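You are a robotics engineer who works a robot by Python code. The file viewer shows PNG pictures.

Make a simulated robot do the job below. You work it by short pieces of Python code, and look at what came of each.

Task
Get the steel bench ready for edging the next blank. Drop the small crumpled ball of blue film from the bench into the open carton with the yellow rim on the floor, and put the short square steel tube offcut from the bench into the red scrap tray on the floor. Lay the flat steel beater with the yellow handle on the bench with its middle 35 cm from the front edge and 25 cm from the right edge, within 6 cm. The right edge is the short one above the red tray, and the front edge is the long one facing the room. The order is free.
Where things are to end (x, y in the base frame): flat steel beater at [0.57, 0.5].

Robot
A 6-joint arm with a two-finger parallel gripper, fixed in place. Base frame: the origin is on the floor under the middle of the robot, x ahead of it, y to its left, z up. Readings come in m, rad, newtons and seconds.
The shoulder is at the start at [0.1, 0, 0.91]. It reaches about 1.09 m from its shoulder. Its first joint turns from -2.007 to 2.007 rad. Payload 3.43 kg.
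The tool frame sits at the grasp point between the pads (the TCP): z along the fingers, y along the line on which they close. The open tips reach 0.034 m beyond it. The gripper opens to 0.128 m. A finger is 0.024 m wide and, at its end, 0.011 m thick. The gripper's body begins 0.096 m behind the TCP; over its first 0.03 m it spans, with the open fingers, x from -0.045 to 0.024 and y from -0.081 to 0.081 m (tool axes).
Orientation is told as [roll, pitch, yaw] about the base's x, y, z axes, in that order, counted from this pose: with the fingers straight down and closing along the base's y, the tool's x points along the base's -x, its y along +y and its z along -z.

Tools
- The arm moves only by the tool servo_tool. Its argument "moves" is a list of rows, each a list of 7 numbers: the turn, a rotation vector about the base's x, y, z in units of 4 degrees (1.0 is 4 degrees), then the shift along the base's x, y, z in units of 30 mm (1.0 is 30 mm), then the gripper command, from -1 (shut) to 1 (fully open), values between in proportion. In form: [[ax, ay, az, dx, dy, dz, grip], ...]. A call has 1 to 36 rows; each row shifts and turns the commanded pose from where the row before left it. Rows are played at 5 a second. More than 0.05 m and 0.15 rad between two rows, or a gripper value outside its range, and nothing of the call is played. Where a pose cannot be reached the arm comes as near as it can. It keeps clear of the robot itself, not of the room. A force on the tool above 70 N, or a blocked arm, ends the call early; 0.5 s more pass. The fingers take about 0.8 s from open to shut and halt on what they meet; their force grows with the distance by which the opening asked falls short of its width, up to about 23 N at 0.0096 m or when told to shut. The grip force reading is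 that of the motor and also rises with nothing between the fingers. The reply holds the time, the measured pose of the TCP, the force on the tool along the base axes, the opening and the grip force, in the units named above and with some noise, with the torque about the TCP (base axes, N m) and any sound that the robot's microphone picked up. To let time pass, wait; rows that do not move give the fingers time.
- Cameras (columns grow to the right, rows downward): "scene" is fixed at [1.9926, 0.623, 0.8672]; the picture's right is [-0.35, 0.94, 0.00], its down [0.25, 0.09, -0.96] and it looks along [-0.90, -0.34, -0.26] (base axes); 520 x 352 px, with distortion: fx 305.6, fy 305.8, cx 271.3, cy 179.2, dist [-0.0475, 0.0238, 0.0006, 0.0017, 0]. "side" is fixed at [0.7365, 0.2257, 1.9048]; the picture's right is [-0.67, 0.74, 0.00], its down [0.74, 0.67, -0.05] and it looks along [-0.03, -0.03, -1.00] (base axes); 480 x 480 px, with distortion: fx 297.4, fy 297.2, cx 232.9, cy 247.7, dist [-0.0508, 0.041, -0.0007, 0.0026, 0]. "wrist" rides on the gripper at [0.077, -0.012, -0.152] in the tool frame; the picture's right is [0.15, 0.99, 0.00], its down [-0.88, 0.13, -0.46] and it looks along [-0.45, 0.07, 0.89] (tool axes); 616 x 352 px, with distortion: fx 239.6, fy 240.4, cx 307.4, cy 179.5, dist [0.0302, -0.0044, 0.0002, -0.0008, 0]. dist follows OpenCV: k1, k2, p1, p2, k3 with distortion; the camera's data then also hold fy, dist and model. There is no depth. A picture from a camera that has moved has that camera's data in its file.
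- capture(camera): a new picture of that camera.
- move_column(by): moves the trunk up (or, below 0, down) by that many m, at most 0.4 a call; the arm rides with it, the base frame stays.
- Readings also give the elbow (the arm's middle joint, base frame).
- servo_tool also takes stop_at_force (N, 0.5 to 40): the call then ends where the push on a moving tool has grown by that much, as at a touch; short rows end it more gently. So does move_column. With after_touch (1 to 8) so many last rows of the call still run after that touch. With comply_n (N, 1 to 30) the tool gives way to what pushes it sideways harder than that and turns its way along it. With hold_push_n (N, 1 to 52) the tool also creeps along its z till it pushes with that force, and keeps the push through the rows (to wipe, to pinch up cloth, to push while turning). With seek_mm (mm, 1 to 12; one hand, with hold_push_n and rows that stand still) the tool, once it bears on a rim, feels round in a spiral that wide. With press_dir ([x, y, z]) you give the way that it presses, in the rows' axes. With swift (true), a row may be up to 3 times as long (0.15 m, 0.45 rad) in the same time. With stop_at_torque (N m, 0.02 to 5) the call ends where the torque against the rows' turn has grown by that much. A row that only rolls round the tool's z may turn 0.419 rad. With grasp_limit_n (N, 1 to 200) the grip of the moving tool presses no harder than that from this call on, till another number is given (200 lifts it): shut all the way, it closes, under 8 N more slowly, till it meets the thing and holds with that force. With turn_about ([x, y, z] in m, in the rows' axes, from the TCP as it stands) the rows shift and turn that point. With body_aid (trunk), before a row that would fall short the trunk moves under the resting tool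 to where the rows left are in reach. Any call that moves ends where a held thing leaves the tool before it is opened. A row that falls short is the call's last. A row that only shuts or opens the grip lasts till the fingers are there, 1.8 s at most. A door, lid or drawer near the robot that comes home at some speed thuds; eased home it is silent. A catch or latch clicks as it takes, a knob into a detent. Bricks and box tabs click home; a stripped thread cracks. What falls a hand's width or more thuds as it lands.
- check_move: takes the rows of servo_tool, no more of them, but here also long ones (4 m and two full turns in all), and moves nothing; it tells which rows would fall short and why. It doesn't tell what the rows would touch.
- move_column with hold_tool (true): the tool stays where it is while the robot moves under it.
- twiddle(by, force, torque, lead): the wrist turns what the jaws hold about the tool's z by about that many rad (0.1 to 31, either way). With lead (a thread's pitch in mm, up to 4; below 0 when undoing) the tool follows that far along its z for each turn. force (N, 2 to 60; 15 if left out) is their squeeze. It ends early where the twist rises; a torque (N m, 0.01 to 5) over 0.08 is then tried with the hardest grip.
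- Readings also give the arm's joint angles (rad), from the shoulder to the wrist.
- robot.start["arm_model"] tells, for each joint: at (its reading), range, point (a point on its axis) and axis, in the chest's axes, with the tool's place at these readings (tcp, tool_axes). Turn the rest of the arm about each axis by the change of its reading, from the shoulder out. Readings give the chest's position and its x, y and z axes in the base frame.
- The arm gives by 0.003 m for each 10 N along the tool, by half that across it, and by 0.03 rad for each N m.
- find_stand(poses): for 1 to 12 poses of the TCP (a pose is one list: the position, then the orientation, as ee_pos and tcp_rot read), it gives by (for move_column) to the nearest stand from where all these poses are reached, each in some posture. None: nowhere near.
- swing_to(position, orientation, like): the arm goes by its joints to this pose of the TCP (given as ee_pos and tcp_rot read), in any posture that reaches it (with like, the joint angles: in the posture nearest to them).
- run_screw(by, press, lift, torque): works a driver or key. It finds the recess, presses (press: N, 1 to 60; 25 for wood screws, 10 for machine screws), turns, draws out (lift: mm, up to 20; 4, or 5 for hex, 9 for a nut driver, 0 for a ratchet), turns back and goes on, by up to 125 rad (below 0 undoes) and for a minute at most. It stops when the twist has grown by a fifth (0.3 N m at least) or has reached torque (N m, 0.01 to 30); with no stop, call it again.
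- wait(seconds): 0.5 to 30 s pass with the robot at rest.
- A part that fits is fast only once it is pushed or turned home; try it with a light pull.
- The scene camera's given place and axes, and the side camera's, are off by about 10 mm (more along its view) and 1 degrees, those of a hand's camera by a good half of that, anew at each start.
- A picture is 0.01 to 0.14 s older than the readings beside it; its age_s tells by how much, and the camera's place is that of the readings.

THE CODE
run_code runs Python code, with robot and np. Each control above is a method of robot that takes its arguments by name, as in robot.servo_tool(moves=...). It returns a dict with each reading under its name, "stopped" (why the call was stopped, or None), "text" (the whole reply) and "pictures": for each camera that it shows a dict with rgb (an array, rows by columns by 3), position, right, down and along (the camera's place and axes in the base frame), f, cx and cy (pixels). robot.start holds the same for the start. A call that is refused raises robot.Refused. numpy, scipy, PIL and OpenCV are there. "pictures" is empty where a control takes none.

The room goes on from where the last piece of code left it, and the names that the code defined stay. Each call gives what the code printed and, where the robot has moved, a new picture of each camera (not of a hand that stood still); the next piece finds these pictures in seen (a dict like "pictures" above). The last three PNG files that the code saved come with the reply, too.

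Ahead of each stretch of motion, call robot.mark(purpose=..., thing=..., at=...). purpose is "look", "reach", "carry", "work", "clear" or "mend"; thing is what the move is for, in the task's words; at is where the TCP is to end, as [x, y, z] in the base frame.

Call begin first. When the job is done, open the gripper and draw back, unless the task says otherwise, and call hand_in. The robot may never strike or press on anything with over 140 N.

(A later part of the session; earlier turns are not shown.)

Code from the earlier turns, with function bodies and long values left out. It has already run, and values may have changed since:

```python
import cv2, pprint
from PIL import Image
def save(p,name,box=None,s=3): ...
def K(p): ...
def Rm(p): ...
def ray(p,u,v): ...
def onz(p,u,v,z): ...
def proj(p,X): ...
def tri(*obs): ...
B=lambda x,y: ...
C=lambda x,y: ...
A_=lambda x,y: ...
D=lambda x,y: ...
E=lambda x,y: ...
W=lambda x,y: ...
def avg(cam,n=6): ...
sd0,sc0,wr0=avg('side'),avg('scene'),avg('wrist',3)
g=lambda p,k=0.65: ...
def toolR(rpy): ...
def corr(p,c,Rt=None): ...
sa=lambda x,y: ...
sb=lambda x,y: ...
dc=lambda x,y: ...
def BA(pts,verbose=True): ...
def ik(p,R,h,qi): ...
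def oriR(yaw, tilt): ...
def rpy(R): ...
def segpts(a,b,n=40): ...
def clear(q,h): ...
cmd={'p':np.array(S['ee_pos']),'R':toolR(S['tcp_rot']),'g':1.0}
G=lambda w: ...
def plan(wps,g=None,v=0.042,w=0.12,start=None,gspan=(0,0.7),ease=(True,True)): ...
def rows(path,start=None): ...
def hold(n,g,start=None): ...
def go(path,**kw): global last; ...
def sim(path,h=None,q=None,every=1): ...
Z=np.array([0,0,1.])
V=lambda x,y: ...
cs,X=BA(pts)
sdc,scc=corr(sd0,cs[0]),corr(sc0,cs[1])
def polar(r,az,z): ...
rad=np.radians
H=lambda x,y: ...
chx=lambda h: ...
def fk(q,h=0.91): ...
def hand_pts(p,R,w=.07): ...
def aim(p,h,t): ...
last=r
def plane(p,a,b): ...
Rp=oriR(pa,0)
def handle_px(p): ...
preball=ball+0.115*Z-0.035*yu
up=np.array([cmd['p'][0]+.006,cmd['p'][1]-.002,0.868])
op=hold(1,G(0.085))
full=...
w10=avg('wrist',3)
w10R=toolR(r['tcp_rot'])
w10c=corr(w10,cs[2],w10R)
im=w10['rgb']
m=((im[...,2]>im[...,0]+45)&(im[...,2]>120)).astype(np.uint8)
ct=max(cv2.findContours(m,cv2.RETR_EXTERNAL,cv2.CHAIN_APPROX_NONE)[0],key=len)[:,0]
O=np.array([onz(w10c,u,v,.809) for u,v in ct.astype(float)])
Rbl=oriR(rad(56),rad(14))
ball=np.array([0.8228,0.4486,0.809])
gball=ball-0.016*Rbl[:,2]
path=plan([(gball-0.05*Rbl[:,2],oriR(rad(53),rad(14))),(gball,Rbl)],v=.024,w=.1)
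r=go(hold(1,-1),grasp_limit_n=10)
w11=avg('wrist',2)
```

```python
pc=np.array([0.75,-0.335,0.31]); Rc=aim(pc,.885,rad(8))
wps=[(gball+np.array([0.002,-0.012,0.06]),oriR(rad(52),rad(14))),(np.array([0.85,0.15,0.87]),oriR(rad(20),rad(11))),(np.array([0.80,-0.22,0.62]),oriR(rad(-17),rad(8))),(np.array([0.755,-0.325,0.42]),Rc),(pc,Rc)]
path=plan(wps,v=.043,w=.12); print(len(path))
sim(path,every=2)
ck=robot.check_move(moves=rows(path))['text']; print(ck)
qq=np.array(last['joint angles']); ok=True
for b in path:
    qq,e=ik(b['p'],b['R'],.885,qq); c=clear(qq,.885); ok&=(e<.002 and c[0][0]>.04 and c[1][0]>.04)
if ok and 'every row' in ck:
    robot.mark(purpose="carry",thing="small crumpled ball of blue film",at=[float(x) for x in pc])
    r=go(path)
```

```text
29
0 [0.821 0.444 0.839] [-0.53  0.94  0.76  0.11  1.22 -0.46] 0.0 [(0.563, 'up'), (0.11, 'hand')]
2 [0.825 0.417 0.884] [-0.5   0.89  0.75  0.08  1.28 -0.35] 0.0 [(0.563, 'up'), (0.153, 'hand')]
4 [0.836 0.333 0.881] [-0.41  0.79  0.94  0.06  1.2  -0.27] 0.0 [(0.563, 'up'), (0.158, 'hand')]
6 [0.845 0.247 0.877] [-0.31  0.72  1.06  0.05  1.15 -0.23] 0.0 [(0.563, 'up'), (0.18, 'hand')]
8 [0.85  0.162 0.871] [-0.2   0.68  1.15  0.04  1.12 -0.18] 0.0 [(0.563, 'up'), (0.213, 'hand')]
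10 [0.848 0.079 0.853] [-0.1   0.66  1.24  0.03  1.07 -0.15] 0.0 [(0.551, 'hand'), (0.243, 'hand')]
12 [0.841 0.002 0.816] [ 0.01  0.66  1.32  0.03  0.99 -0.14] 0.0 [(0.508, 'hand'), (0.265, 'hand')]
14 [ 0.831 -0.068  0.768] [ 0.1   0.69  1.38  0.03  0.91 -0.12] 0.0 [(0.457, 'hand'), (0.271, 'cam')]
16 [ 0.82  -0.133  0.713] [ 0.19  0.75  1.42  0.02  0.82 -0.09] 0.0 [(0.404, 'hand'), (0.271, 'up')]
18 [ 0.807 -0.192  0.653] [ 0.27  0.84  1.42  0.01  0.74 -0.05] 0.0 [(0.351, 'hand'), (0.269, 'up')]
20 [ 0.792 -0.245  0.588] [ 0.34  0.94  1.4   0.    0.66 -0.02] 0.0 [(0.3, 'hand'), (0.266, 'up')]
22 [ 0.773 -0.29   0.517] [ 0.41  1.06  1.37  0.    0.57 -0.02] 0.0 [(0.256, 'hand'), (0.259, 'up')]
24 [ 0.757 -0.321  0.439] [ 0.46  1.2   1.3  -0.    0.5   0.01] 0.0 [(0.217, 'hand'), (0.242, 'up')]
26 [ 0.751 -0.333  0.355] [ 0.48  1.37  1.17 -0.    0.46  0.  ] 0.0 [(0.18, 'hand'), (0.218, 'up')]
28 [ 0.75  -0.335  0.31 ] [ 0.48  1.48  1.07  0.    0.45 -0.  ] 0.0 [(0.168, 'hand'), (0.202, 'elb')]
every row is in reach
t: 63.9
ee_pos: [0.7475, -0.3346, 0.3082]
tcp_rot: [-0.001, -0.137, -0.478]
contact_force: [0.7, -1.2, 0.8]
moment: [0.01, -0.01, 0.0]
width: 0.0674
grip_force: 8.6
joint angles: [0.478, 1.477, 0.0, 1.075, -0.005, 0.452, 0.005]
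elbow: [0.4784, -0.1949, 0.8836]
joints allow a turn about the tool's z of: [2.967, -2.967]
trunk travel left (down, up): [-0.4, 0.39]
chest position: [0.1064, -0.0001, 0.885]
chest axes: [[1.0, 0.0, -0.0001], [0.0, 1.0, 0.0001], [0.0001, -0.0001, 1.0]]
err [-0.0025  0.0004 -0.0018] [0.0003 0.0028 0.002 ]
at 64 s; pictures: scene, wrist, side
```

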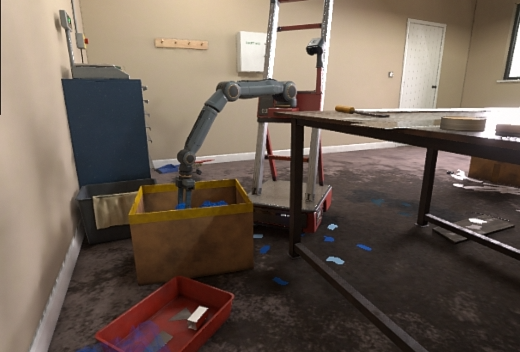

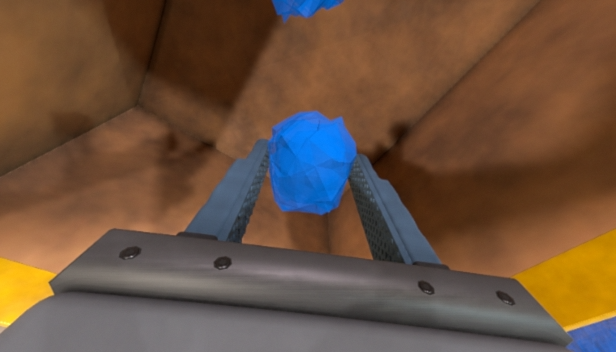

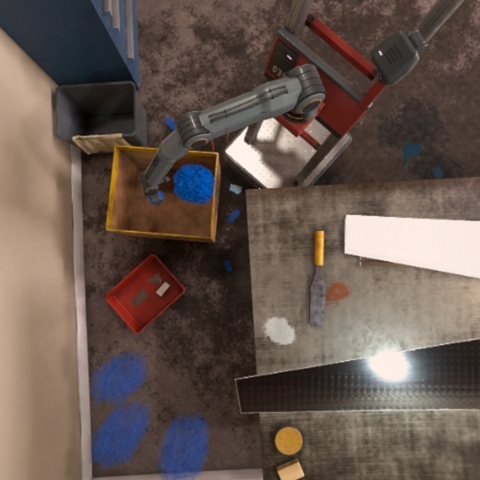

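```python
pe=np.array([0.70,-0.335,0.60])
robot.mark(purpose="clear",thing="small crumpled ball of blue film",at=[float(x) for x in pe])
op=hold(1,1.0)
r=go(op+plan([(pe,Rc)],start=op[-1],v=.043))
sdE,scE=avg('side',5),avg('scene',5)
save(g(sdE,.8),'a.png',(90,130,400,360),4)
for n,a,b in(('b.png',sd0,sdE),('c.png',sc0,scE)):
    Image.fromarray(np.hstack([a['rgb'],b['rgb']]).clip(0,255).astype(np.uint8)).resize((int(a['rgb'].shape[1]*2*1.4),int(a['rgb'].shape[0]*1.4))).save(n)
```

```text
t: 67.0
ee_pos: [0.6996, -0.3317, 0.5992]
tcp_rot: [0.002, -0.14, -0.479]
contact_force: [1.2, 0.8, -0.1]
moment: [-0.03, -0.02, -0.02]
width: 0.1281
grip_force: 0.0
joint angles: [0.513, 0.829, 0.0, 1.595, 0.016, 0.578, -0.047]
elbow: [0.4014, -0.1639, 1.1404]
joints allow a turn about the tool's z of: [2.967, -2.967]
trunk travel left (down, up): [-0.4, 0.39]
chest position: [0.1064, 0.0, 0.8849]
chest axes: [[1.0, 0.0, 0.0], [0.0, 1.0, 0.0], [0.0, 0.0, 1.0]]
heard: thud
err [-0.0004  0.0033 -0.0008] [ 0.0016 -0.0012  0.0014]
at 67 s; pictures: scene, wrist, side, a.png, b.png, c.png
```

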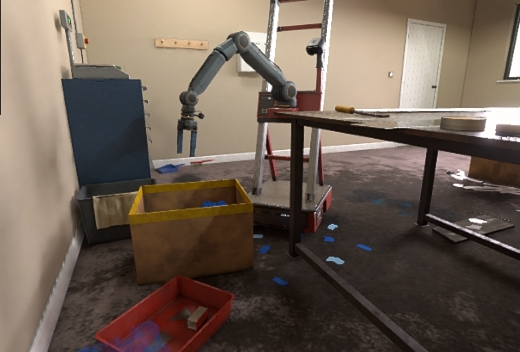

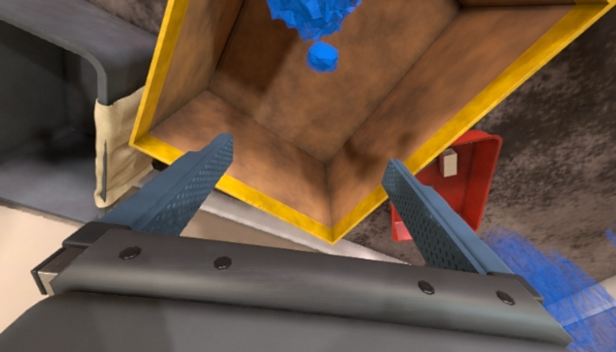

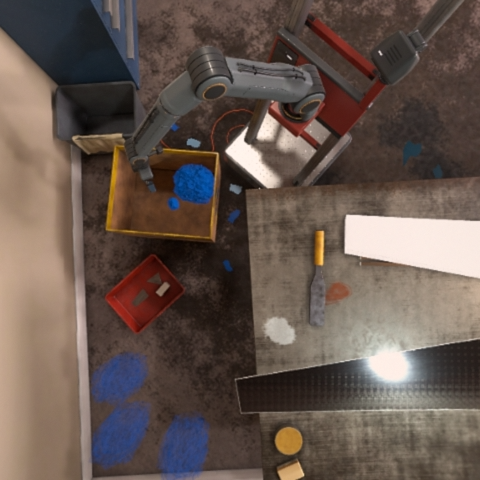

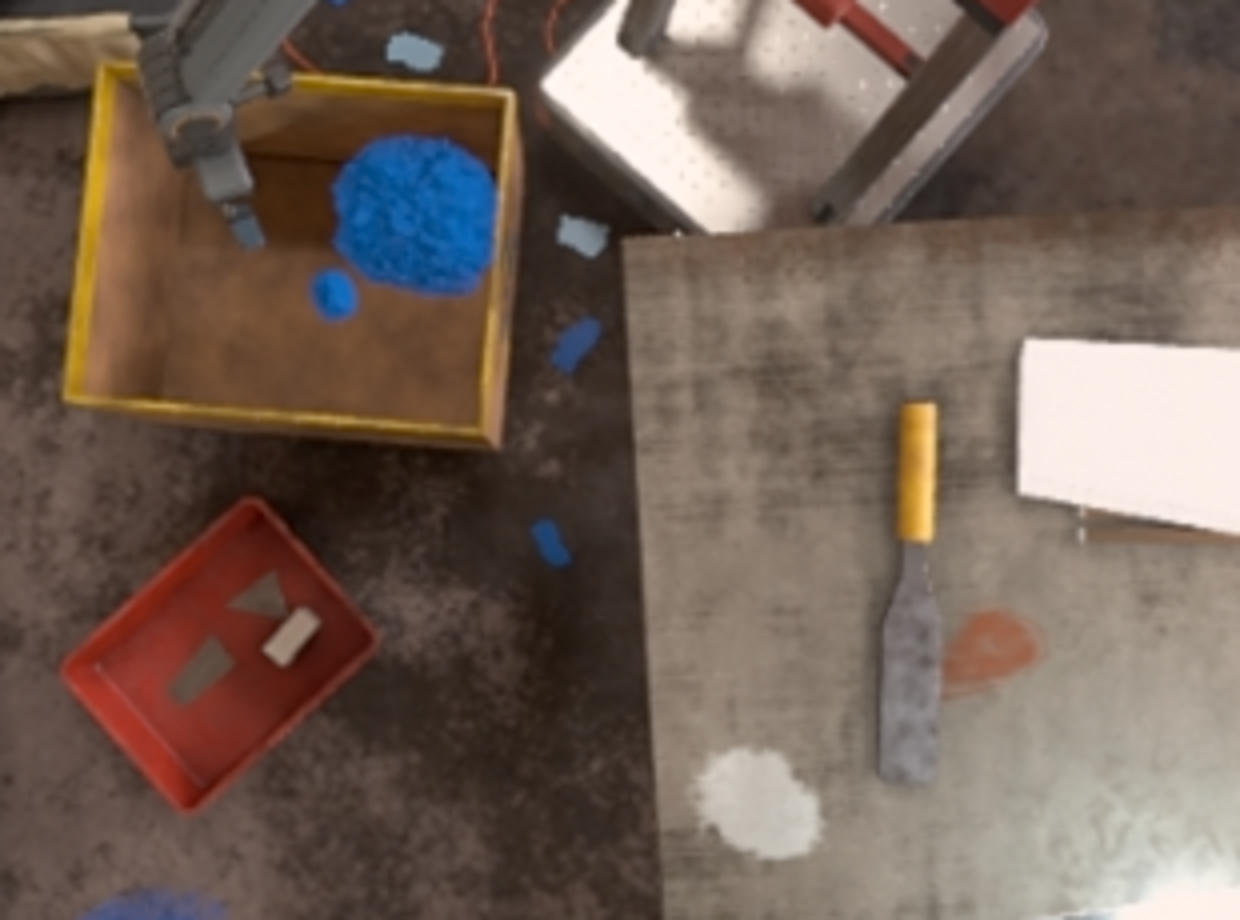

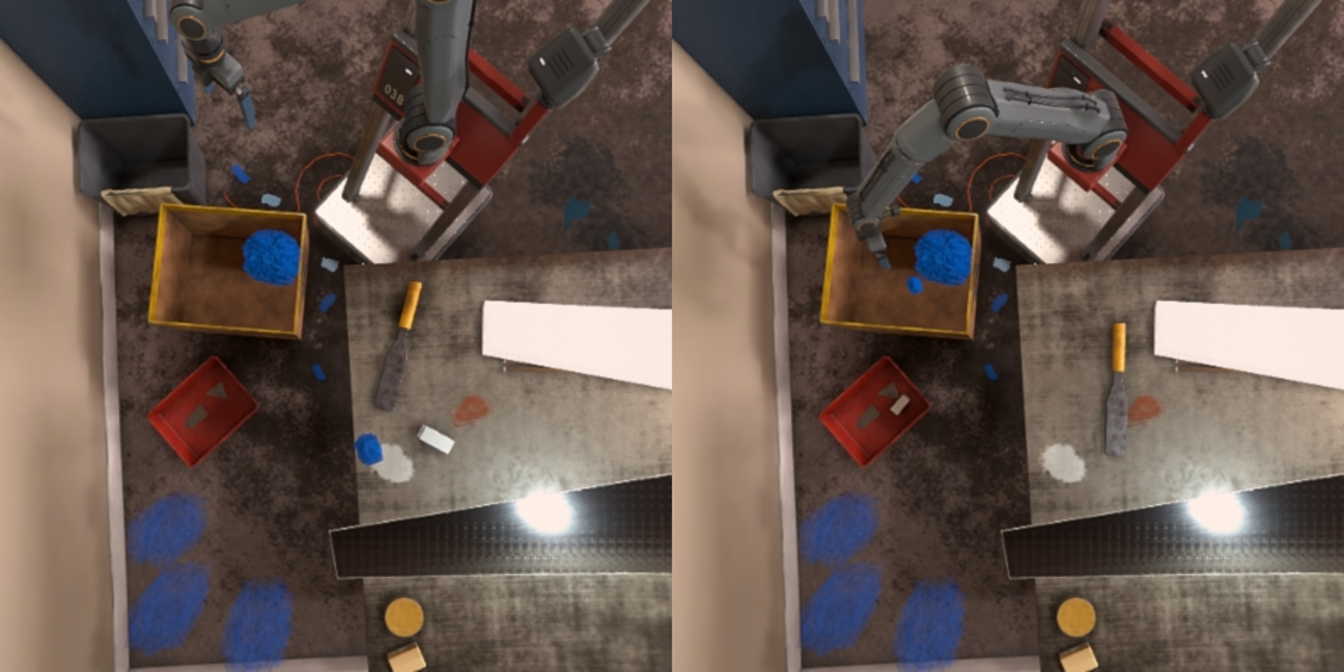

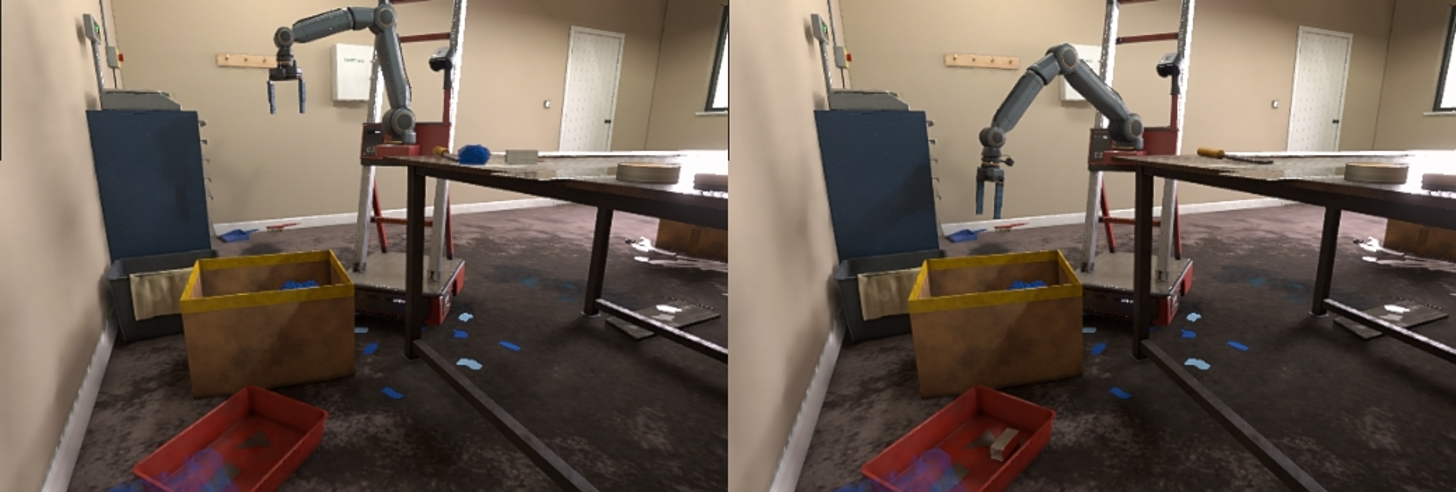

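```python
Q=lambda x,y:(90+x/4-.5,130+y/4-.5)
a=onz(sdc,*Q(919,403),.803); b=onz(sdc,*Q(906,785),.786); mid=(a+b)/2
c0=onz(sdc,*Q(623,239),.78); f=onz(sdc,*Q(1235,207),.78)-c0; rt=onz(sdc,*Q(663,915),.78)-c0
f/=np.linalg.norm(f); rt/=np.linalg.norm(rt); d=(mid-c0)*[1,1,0]
print(mid,'from front',np.linalg.norm(np.cross(d,f)),'from right',np.linalg.norm(np.cross(d,rt)),'off',np.linalg.norm(mid[:2]-[.57,.5]))
```

```text
[0.5704 0.5007 0.7945] from front 0.3555689413500468 from right 0.2513242976066186 off 0.0007501407372022616
at 67 s; pictures: none, as the robot has not moved
```

Request:
hand_in()

```text
Handed in.
```

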